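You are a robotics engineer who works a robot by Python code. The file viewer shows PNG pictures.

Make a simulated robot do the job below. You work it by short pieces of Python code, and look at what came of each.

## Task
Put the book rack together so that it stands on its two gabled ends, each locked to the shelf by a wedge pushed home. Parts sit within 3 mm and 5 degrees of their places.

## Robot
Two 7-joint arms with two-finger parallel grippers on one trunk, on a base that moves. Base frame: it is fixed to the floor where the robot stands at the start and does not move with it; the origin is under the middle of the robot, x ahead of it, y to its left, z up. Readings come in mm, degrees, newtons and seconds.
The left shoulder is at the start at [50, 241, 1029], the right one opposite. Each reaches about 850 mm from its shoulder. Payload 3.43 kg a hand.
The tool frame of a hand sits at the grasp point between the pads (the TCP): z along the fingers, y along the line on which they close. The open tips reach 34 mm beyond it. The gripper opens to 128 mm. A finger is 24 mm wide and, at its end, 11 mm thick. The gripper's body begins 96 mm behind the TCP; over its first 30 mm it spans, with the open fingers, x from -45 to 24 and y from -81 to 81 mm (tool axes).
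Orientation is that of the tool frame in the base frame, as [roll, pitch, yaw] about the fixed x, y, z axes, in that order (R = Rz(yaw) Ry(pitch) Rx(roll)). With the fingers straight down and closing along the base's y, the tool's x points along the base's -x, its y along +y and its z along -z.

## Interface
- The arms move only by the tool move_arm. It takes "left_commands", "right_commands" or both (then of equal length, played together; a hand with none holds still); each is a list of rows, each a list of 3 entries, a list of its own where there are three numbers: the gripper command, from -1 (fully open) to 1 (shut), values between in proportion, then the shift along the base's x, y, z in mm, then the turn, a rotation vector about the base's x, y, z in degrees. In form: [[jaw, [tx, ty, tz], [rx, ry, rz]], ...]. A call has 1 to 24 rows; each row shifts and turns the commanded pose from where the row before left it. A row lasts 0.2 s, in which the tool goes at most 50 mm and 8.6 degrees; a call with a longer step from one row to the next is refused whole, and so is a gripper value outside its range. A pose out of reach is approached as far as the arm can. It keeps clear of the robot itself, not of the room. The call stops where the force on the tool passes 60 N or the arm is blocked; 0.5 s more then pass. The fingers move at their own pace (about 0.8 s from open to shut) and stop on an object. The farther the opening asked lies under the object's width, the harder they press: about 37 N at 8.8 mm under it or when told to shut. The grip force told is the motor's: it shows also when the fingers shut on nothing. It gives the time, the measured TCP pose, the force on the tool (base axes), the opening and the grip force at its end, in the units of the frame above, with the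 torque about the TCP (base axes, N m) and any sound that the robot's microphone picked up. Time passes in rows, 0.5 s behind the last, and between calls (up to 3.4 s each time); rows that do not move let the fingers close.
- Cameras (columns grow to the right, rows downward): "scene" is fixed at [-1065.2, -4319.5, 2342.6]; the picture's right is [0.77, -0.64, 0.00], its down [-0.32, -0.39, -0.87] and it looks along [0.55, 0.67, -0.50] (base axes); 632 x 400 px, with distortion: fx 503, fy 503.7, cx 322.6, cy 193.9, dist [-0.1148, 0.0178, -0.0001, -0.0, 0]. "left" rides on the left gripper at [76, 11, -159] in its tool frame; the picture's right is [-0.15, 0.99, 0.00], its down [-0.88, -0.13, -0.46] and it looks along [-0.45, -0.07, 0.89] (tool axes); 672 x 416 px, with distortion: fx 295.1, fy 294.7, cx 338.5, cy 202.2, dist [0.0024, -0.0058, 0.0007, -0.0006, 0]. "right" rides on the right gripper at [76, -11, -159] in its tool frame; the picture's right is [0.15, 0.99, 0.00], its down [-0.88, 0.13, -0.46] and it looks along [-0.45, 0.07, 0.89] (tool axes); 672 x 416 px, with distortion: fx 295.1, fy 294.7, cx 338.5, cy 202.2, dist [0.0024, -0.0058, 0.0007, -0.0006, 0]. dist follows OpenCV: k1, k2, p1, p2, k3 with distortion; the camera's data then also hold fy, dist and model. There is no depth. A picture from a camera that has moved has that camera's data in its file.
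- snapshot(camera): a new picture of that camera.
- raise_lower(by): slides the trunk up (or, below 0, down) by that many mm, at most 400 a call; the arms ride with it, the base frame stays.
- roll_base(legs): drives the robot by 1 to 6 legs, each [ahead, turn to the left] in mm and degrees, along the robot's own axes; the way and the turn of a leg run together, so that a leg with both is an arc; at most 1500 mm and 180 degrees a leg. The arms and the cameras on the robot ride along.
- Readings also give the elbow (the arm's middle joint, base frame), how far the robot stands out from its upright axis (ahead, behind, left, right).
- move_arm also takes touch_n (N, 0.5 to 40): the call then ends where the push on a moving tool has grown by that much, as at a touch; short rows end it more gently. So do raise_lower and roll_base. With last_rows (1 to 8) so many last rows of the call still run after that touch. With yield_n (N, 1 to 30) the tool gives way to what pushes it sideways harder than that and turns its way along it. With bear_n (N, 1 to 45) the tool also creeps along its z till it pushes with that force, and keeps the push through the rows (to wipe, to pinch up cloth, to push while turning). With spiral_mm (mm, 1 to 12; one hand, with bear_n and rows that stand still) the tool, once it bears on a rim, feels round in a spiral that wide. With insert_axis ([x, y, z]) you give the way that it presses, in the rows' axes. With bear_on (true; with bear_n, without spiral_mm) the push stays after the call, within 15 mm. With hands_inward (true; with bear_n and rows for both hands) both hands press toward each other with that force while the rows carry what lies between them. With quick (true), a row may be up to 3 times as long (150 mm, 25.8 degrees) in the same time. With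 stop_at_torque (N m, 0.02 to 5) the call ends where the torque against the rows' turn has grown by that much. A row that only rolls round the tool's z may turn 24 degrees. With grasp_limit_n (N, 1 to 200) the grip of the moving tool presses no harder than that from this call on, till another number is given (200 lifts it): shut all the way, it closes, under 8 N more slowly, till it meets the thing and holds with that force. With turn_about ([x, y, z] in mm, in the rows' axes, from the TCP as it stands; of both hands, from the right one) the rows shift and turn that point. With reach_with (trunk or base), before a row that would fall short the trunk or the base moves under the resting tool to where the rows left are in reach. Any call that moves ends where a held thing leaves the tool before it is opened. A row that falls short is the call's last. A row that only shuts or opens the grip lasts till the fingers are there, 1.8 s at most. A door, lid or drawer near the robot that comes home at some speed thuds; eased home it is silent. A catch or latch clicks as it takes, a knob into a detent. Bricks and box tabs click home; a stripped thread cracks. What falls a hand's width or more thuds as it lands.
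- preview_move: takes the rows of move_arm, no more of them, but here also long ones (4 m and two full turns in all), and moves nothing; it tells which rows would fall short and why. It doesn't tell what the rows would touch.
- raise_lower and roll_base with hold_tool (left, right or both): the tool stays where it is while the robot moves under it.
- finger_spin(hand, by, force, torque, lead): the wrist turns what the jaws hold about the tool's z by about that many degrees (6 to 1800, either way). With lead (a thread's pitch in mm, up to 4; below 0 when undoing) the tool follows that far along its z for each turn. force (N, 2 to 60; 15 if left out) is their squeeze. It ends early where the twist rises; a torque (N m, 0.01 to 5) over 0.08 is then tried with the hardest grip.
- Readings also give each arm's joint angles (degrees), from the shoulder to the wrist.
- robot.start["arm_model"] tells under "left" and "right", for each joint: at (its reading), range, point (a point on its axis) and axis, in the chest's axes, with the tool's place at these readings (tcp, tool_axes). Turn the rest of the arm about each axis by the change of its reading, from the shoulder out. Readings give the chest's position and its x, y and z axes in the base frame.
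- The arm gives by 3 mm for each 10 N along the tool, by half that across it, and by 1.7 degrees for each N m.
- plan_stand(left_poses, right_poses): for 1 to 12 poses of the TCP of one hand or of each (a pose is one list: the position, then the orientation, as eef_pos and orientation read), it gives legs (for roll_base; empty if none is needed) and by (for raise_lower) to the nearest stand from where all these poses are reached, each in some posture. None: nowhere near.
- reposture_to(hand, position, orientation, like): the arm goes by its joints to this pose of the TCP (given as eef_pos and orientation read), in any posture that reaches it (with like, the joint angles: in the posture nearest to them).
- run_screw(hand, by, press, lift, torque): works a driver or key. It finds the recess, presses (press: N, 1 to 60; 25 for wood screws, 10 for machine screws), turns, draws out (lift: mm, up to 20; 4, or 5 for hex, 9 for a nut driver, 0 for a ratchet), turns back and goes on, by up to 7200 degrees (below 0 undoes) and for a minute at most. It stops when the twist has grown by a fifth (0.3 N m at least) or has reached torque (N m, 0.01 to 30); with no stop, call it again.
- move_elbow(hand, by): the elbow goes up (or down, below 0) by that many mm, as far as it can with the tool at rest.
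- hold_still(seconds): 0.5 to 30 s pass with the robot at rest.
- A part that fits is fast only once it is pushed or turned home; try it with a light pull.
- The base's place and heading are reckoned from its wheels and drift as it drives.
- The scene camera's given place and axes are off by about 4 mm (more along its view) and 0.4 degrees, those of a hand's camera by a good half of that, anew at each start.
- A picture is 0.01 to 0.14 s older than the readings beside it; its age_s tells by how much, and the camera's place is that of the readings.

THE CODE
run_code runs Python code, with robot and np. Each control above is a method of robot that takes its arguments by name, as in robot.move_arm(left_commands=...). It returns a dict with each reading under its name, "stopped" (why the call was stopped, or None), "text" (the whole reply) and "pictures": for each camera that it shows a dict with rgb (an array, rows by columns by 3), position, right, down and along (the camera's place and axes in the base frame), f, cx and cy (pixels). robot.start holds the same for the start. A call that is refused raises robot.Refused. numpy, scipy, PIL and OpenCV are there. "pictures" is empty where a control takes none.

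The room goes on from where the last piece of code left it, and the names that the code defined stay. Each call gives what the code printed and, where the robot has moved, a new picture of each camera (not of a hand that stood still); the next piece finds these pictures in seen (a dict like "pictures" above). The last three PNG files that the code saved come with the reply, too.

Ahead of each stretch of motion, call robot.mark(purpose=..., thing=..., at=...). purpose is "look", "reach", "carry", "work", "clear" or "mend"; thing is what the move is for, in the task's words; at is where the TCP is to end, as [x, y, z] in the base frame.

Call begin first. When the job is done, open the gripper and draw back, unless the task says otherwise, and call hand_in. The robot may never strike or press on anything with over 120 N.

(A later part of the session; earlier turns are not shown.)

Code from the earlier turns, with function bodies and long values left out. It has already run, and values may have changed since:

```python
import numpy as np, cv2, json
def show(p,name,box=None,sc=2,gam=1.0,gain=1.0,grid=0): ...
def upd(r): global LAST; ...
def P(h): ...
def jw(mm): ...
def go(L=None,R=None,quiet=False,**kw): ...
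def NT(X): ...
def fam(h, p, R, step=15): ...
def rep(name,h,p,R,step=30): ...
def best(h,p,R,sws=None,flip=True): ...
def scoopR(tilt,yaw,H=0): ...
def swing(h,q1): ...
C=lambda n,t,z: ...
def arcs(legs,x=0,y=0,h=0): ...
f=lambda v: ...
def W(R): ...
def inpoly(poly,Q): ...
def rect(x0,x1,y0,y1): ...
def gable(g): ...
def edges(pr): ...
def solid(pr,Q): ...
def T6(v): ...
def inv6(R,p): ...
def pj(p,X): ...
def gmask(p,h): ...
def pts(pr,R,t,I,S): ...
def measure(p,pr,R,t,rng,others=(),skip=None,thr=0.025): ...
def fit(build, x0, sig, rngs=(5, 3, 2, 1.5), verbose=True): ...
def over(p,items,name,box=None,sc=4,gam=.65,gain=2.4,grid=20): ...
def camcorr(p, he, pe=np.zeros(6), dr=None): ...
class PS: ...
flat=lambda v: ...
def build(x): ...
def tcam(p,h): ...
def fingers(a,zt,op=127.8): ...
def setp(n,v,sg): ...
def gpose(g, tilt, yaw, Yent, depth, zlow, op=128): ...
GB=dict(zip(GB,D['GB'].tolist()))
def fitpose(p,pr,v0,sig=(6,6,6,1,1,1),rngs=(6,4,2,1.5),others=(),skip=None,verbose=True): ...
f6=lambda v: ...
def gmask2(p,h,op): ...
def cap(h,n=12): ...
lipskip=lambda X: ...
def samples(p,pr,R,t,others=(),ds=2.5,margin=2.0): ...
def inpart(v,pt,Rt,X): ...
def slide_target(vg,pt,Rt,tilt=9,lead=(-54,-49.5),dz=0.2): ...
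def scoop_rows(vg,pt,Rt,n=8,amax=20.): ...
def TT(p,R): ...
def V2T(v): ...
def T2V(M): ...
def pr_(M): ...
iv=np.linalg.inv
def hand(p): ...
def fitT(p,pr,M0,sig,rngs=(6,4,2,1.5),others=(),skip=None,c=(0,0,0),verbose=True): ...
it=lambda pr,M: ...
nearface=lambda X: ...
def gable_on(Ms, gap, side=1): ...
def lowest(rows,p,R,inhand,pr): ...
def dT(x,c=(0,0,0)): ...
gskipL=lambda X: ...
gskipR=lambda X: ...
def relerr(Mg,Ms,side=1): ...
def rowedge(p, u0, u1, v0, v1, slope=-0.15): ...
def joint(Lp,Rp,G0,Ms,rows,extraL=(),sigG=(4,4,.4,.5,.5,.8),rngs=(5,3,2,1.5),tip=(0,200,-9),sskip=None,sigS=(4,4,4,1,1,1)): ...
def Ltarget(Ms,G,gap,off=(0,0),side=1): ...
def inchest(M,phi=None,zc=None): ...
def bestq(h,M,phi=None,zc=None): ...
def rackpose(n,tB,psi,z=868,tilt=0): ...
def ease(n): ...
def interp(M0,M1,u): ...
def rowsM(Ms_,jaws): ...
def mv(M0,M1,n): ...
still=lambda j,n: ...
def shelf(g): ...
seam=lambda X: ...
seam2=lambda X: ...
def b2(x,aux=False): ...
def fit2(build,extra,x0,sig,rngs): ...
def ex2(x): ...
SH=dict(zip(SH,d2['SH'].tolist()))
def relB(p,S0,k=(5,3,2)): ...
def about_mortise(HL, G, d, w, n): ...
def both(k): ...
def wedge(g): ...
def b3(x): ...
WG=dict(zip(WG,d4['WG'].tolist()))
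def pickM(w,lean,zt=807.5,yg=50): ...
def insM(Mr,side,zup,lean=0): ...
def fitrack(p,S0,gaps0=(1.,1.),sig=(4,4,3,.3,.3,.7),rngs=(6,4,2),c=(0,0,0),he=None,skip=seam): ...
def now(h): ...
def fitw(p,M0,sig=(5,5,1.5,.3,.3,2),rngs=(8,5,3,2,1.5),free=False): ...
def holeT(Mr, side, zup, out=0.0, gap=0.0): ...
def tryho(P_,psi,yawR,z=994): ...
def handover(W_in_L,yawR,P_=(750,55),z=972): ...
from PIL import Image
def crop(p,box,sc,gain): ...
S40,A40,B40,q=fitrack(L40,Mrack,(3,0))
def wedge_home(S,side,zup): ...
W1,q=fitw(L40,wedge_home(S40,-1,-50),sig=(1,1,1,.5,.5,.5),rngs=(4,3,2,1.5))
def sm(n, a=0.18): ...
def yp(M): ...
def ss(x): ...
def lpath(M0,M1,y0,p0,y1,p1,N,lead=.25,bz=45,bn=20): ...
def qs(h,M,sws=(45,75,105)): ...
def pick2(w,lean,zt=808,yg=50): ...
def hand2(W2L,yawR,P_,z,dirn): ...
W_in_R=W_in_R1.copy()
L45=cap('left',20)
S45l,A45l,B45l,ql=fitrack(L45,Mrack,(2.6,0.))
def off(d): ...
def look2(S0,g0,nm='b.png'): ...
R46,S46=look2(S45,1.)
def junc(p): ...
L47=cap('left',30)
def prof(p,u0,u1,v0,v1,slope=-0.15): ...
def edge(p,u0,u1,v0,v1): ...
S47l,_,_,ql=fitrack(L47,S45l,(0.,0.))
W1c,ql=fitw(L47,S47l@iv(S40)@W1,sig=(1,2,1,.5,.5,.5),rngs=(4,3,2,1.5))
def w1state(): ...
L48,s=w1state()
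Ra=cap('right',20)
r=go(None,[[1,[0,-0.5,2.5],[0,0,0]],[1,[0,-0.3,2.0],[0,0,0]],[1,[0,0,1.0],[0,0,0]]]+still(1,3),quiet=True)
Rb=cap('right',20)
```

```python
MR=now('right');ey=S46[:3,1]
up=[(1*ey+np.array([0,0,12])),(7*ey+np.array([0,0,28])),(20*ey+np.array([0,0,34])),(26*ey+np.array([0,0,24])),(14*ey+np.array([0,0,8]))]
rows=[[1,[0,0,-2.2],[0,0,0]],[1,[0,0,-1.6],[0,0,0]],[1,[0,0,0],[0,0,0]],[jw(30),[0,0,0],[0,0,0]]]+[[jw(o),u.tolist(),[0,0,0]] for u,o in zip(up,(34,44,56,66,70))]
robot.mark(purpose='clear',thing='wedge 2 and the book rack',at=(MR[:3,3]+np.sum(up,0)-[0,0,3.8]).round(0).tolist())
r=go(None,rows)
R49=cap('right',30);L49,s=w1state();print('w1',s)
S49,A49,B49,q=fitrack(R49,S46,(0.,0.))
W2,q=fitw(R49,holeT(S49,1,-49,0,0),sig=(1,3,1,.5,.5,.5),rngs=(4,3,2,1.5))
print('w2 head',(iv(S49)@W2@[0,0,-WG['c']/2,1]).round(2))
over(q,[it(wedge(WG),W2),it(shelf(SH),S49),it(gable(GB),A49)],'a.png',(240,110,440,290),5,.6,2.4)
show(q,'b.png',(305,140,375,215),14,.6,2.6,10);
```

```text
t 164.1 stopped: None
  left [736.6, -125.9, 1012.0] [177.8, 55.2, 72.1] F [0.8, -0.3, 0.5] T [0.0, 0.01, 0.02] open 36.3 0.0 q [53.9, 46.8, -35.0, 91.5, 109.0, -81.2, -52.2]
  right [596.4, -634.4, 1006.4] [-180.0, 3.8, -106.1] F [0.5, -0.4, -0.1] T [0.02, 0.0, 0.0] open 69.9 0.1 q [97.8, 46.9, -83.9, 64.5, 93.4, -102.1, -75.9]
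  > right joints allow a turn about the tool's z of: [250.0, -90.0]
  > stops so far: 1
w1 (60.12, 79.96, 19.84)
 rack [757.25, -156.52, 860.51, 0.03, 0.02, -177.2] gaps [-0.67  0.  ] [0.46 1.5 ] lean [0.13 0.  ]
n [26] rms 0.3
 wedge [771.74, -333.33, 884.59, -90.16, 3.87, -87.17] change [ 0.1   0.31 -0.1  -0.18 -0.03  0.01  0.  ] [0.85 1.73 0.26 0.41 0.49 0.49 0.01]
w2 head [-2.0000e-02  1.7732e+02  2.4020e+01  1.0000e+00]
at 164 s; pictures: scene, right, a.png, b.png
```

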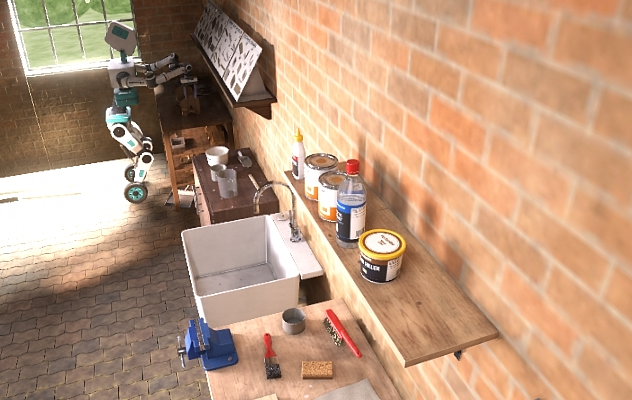

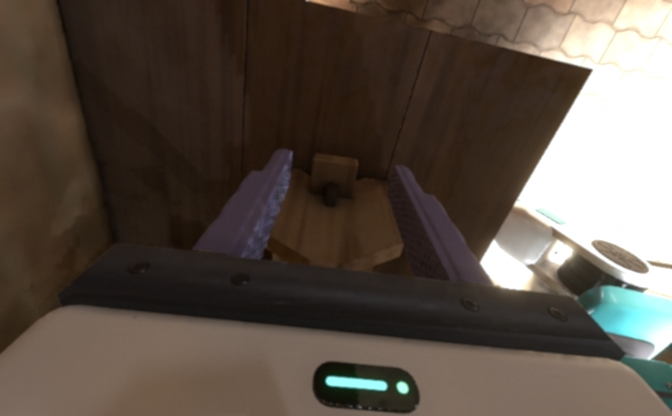

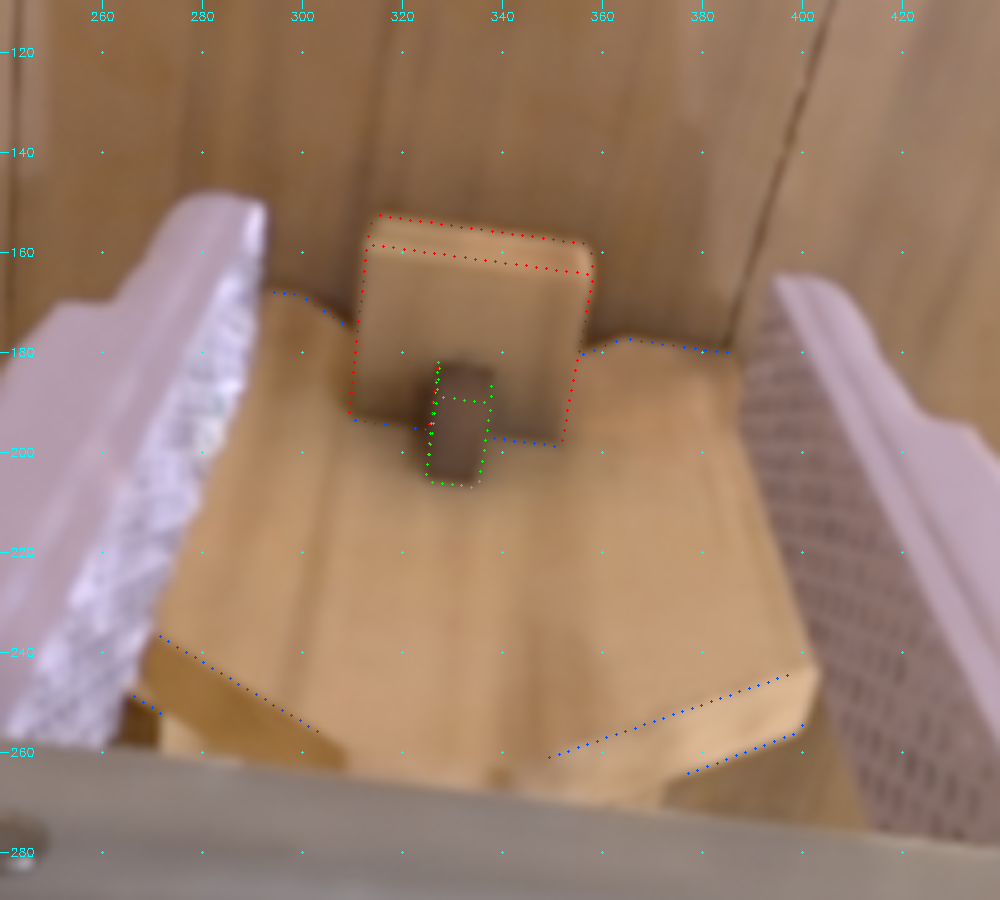

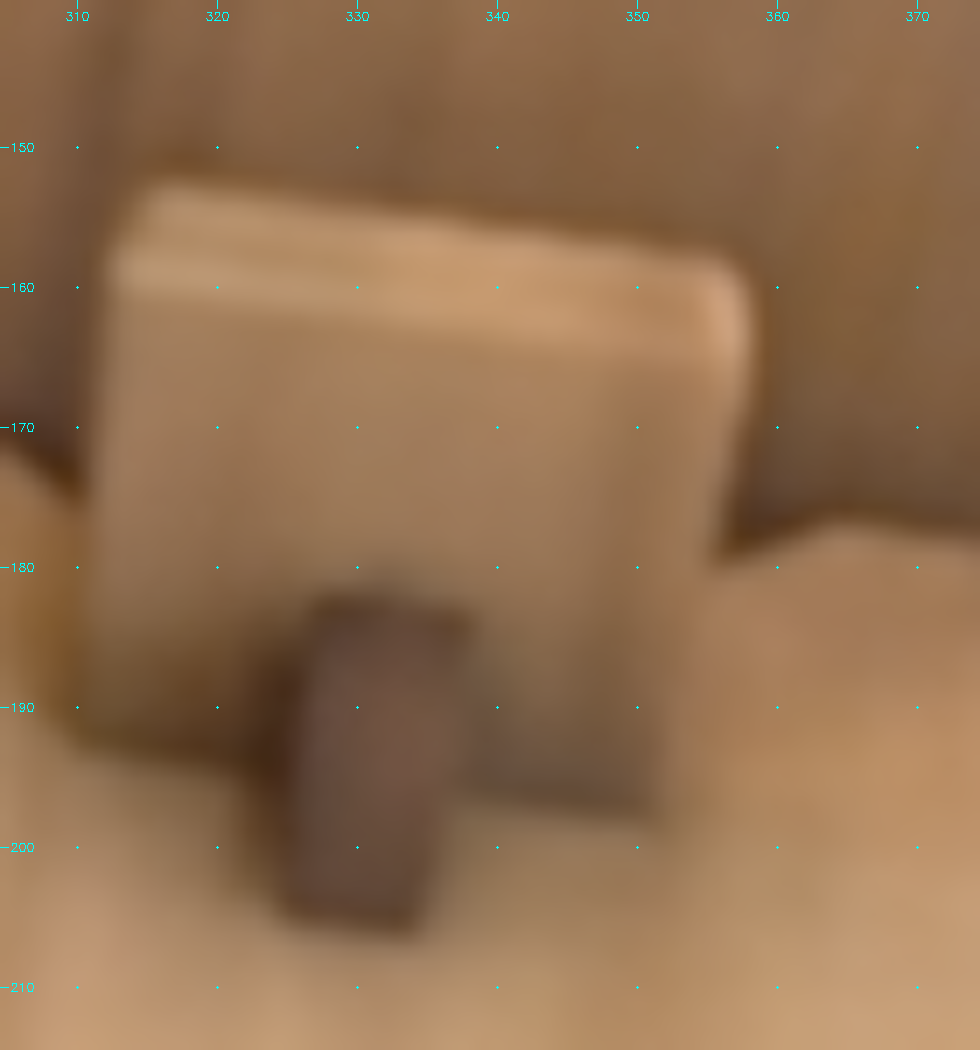

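```python
def w2state():
    p=cap('right',30)
    def e(u0,u1,v0,v1):
        vs,a=prof(p,u0,u1,v0,v1,0.13);g=np.abs(np.gradient(a));g=np.clip(g-.4*g.max(),0,None);return round(float((g*vs).sum()/g.sum()),2)
    j=e(329,336,178,186);h=e(327,333,202,210);return p,(j,h,round(h-j,2))
print(w1state()[1],w2state()[1])
r=upd(robot.hold_still(seconds=8));L50,s1=w1state();R50,s2=w2state();print(r['t'],s1,s2)
S50,A50,B50,q=fitrack(R50,S49,(0.,0.))
S50l,A50l,B50l,ql=fitrack(L50,S47l,(0.,0.))
W1d,ql=fitw(L50,S50l@iv(S47l)@W1c,sig=(1,2,1,.5,.5,.5),rngs=(4,3,2,1.5));print('w1 head',(iv(S50l)@W1d@[0,0,-WG['c']/2,1]).round(2))
Image.fromarray(np.hstack([crop(p,(320,45,355,100),11,2.2) for p in (L45,L48,L49,L50)])).save('a.png')
show(L50,'b.png',(230,0,450,200),5,.6,1.8,50);
```

```text
(60.11, 79.97, 19.86) (181.9, 206.47, 24.57)
172.1 (59.85, 80.07, 20.22) (181.83, 206.45, 24.62)
 rack [756.91, -156.34, 860.59, 0.04, 0.0, -177.14] gaps [-0.71  0.  ] [0.46 1.5 ] lean [0.03 0.  ]
 rack [757.31, -159.13, 861.47, -0.18, 0.17, -177.13] gaps [0.02 0.52] [1.48 0.43] lean [-0.52 -0.54]
n [35] rms 0.26
 wedge [743.19, 19.2, 885.7, -89.98, 3.92, 92.91] change [-0.01 -0.75 -0.34 -0.28  0.03  0.04 -0.  ] [0.94 0.68 0.21 0.34 0.48 0.46 0.01]
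w1 head [  -0.72 -178.9    23.66    1.  ]
at 172 s; pictures: scene, a.png, b.png
```

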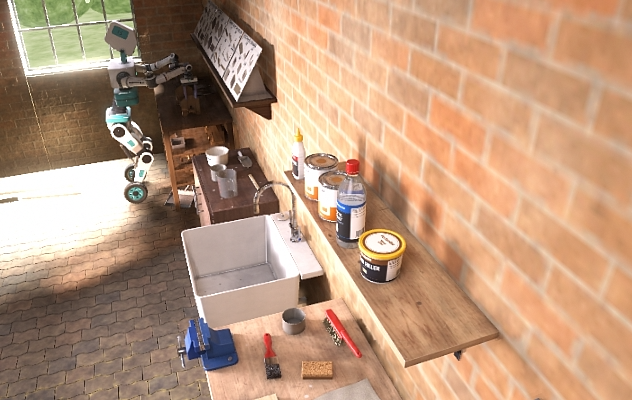

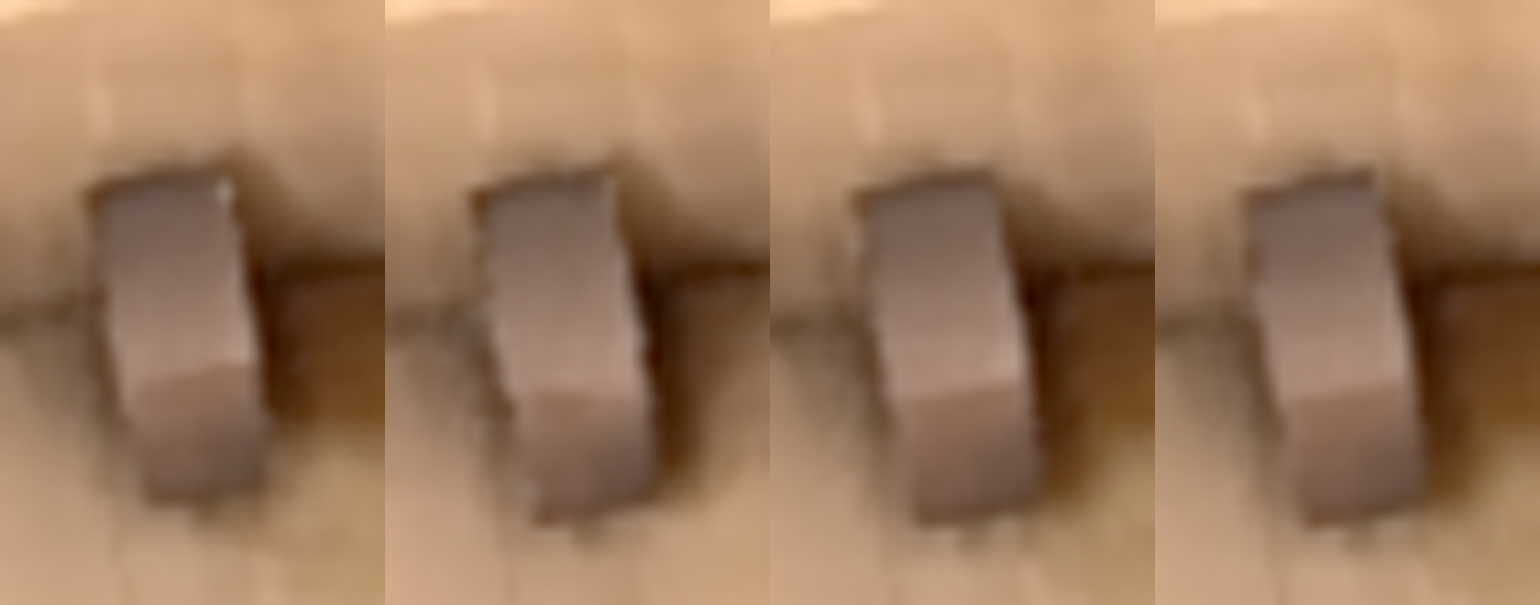

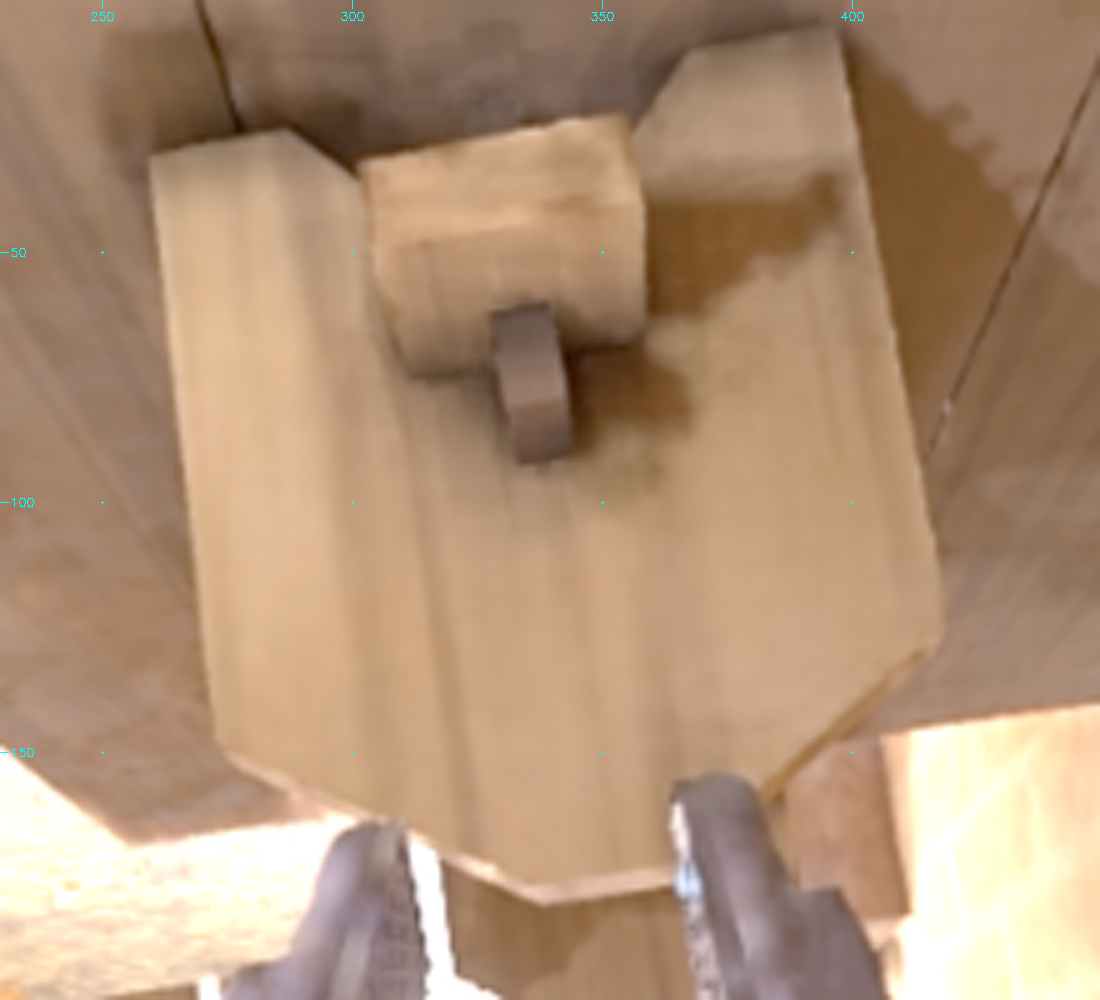

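Request:
hand_in()

```text
Handed in.
```

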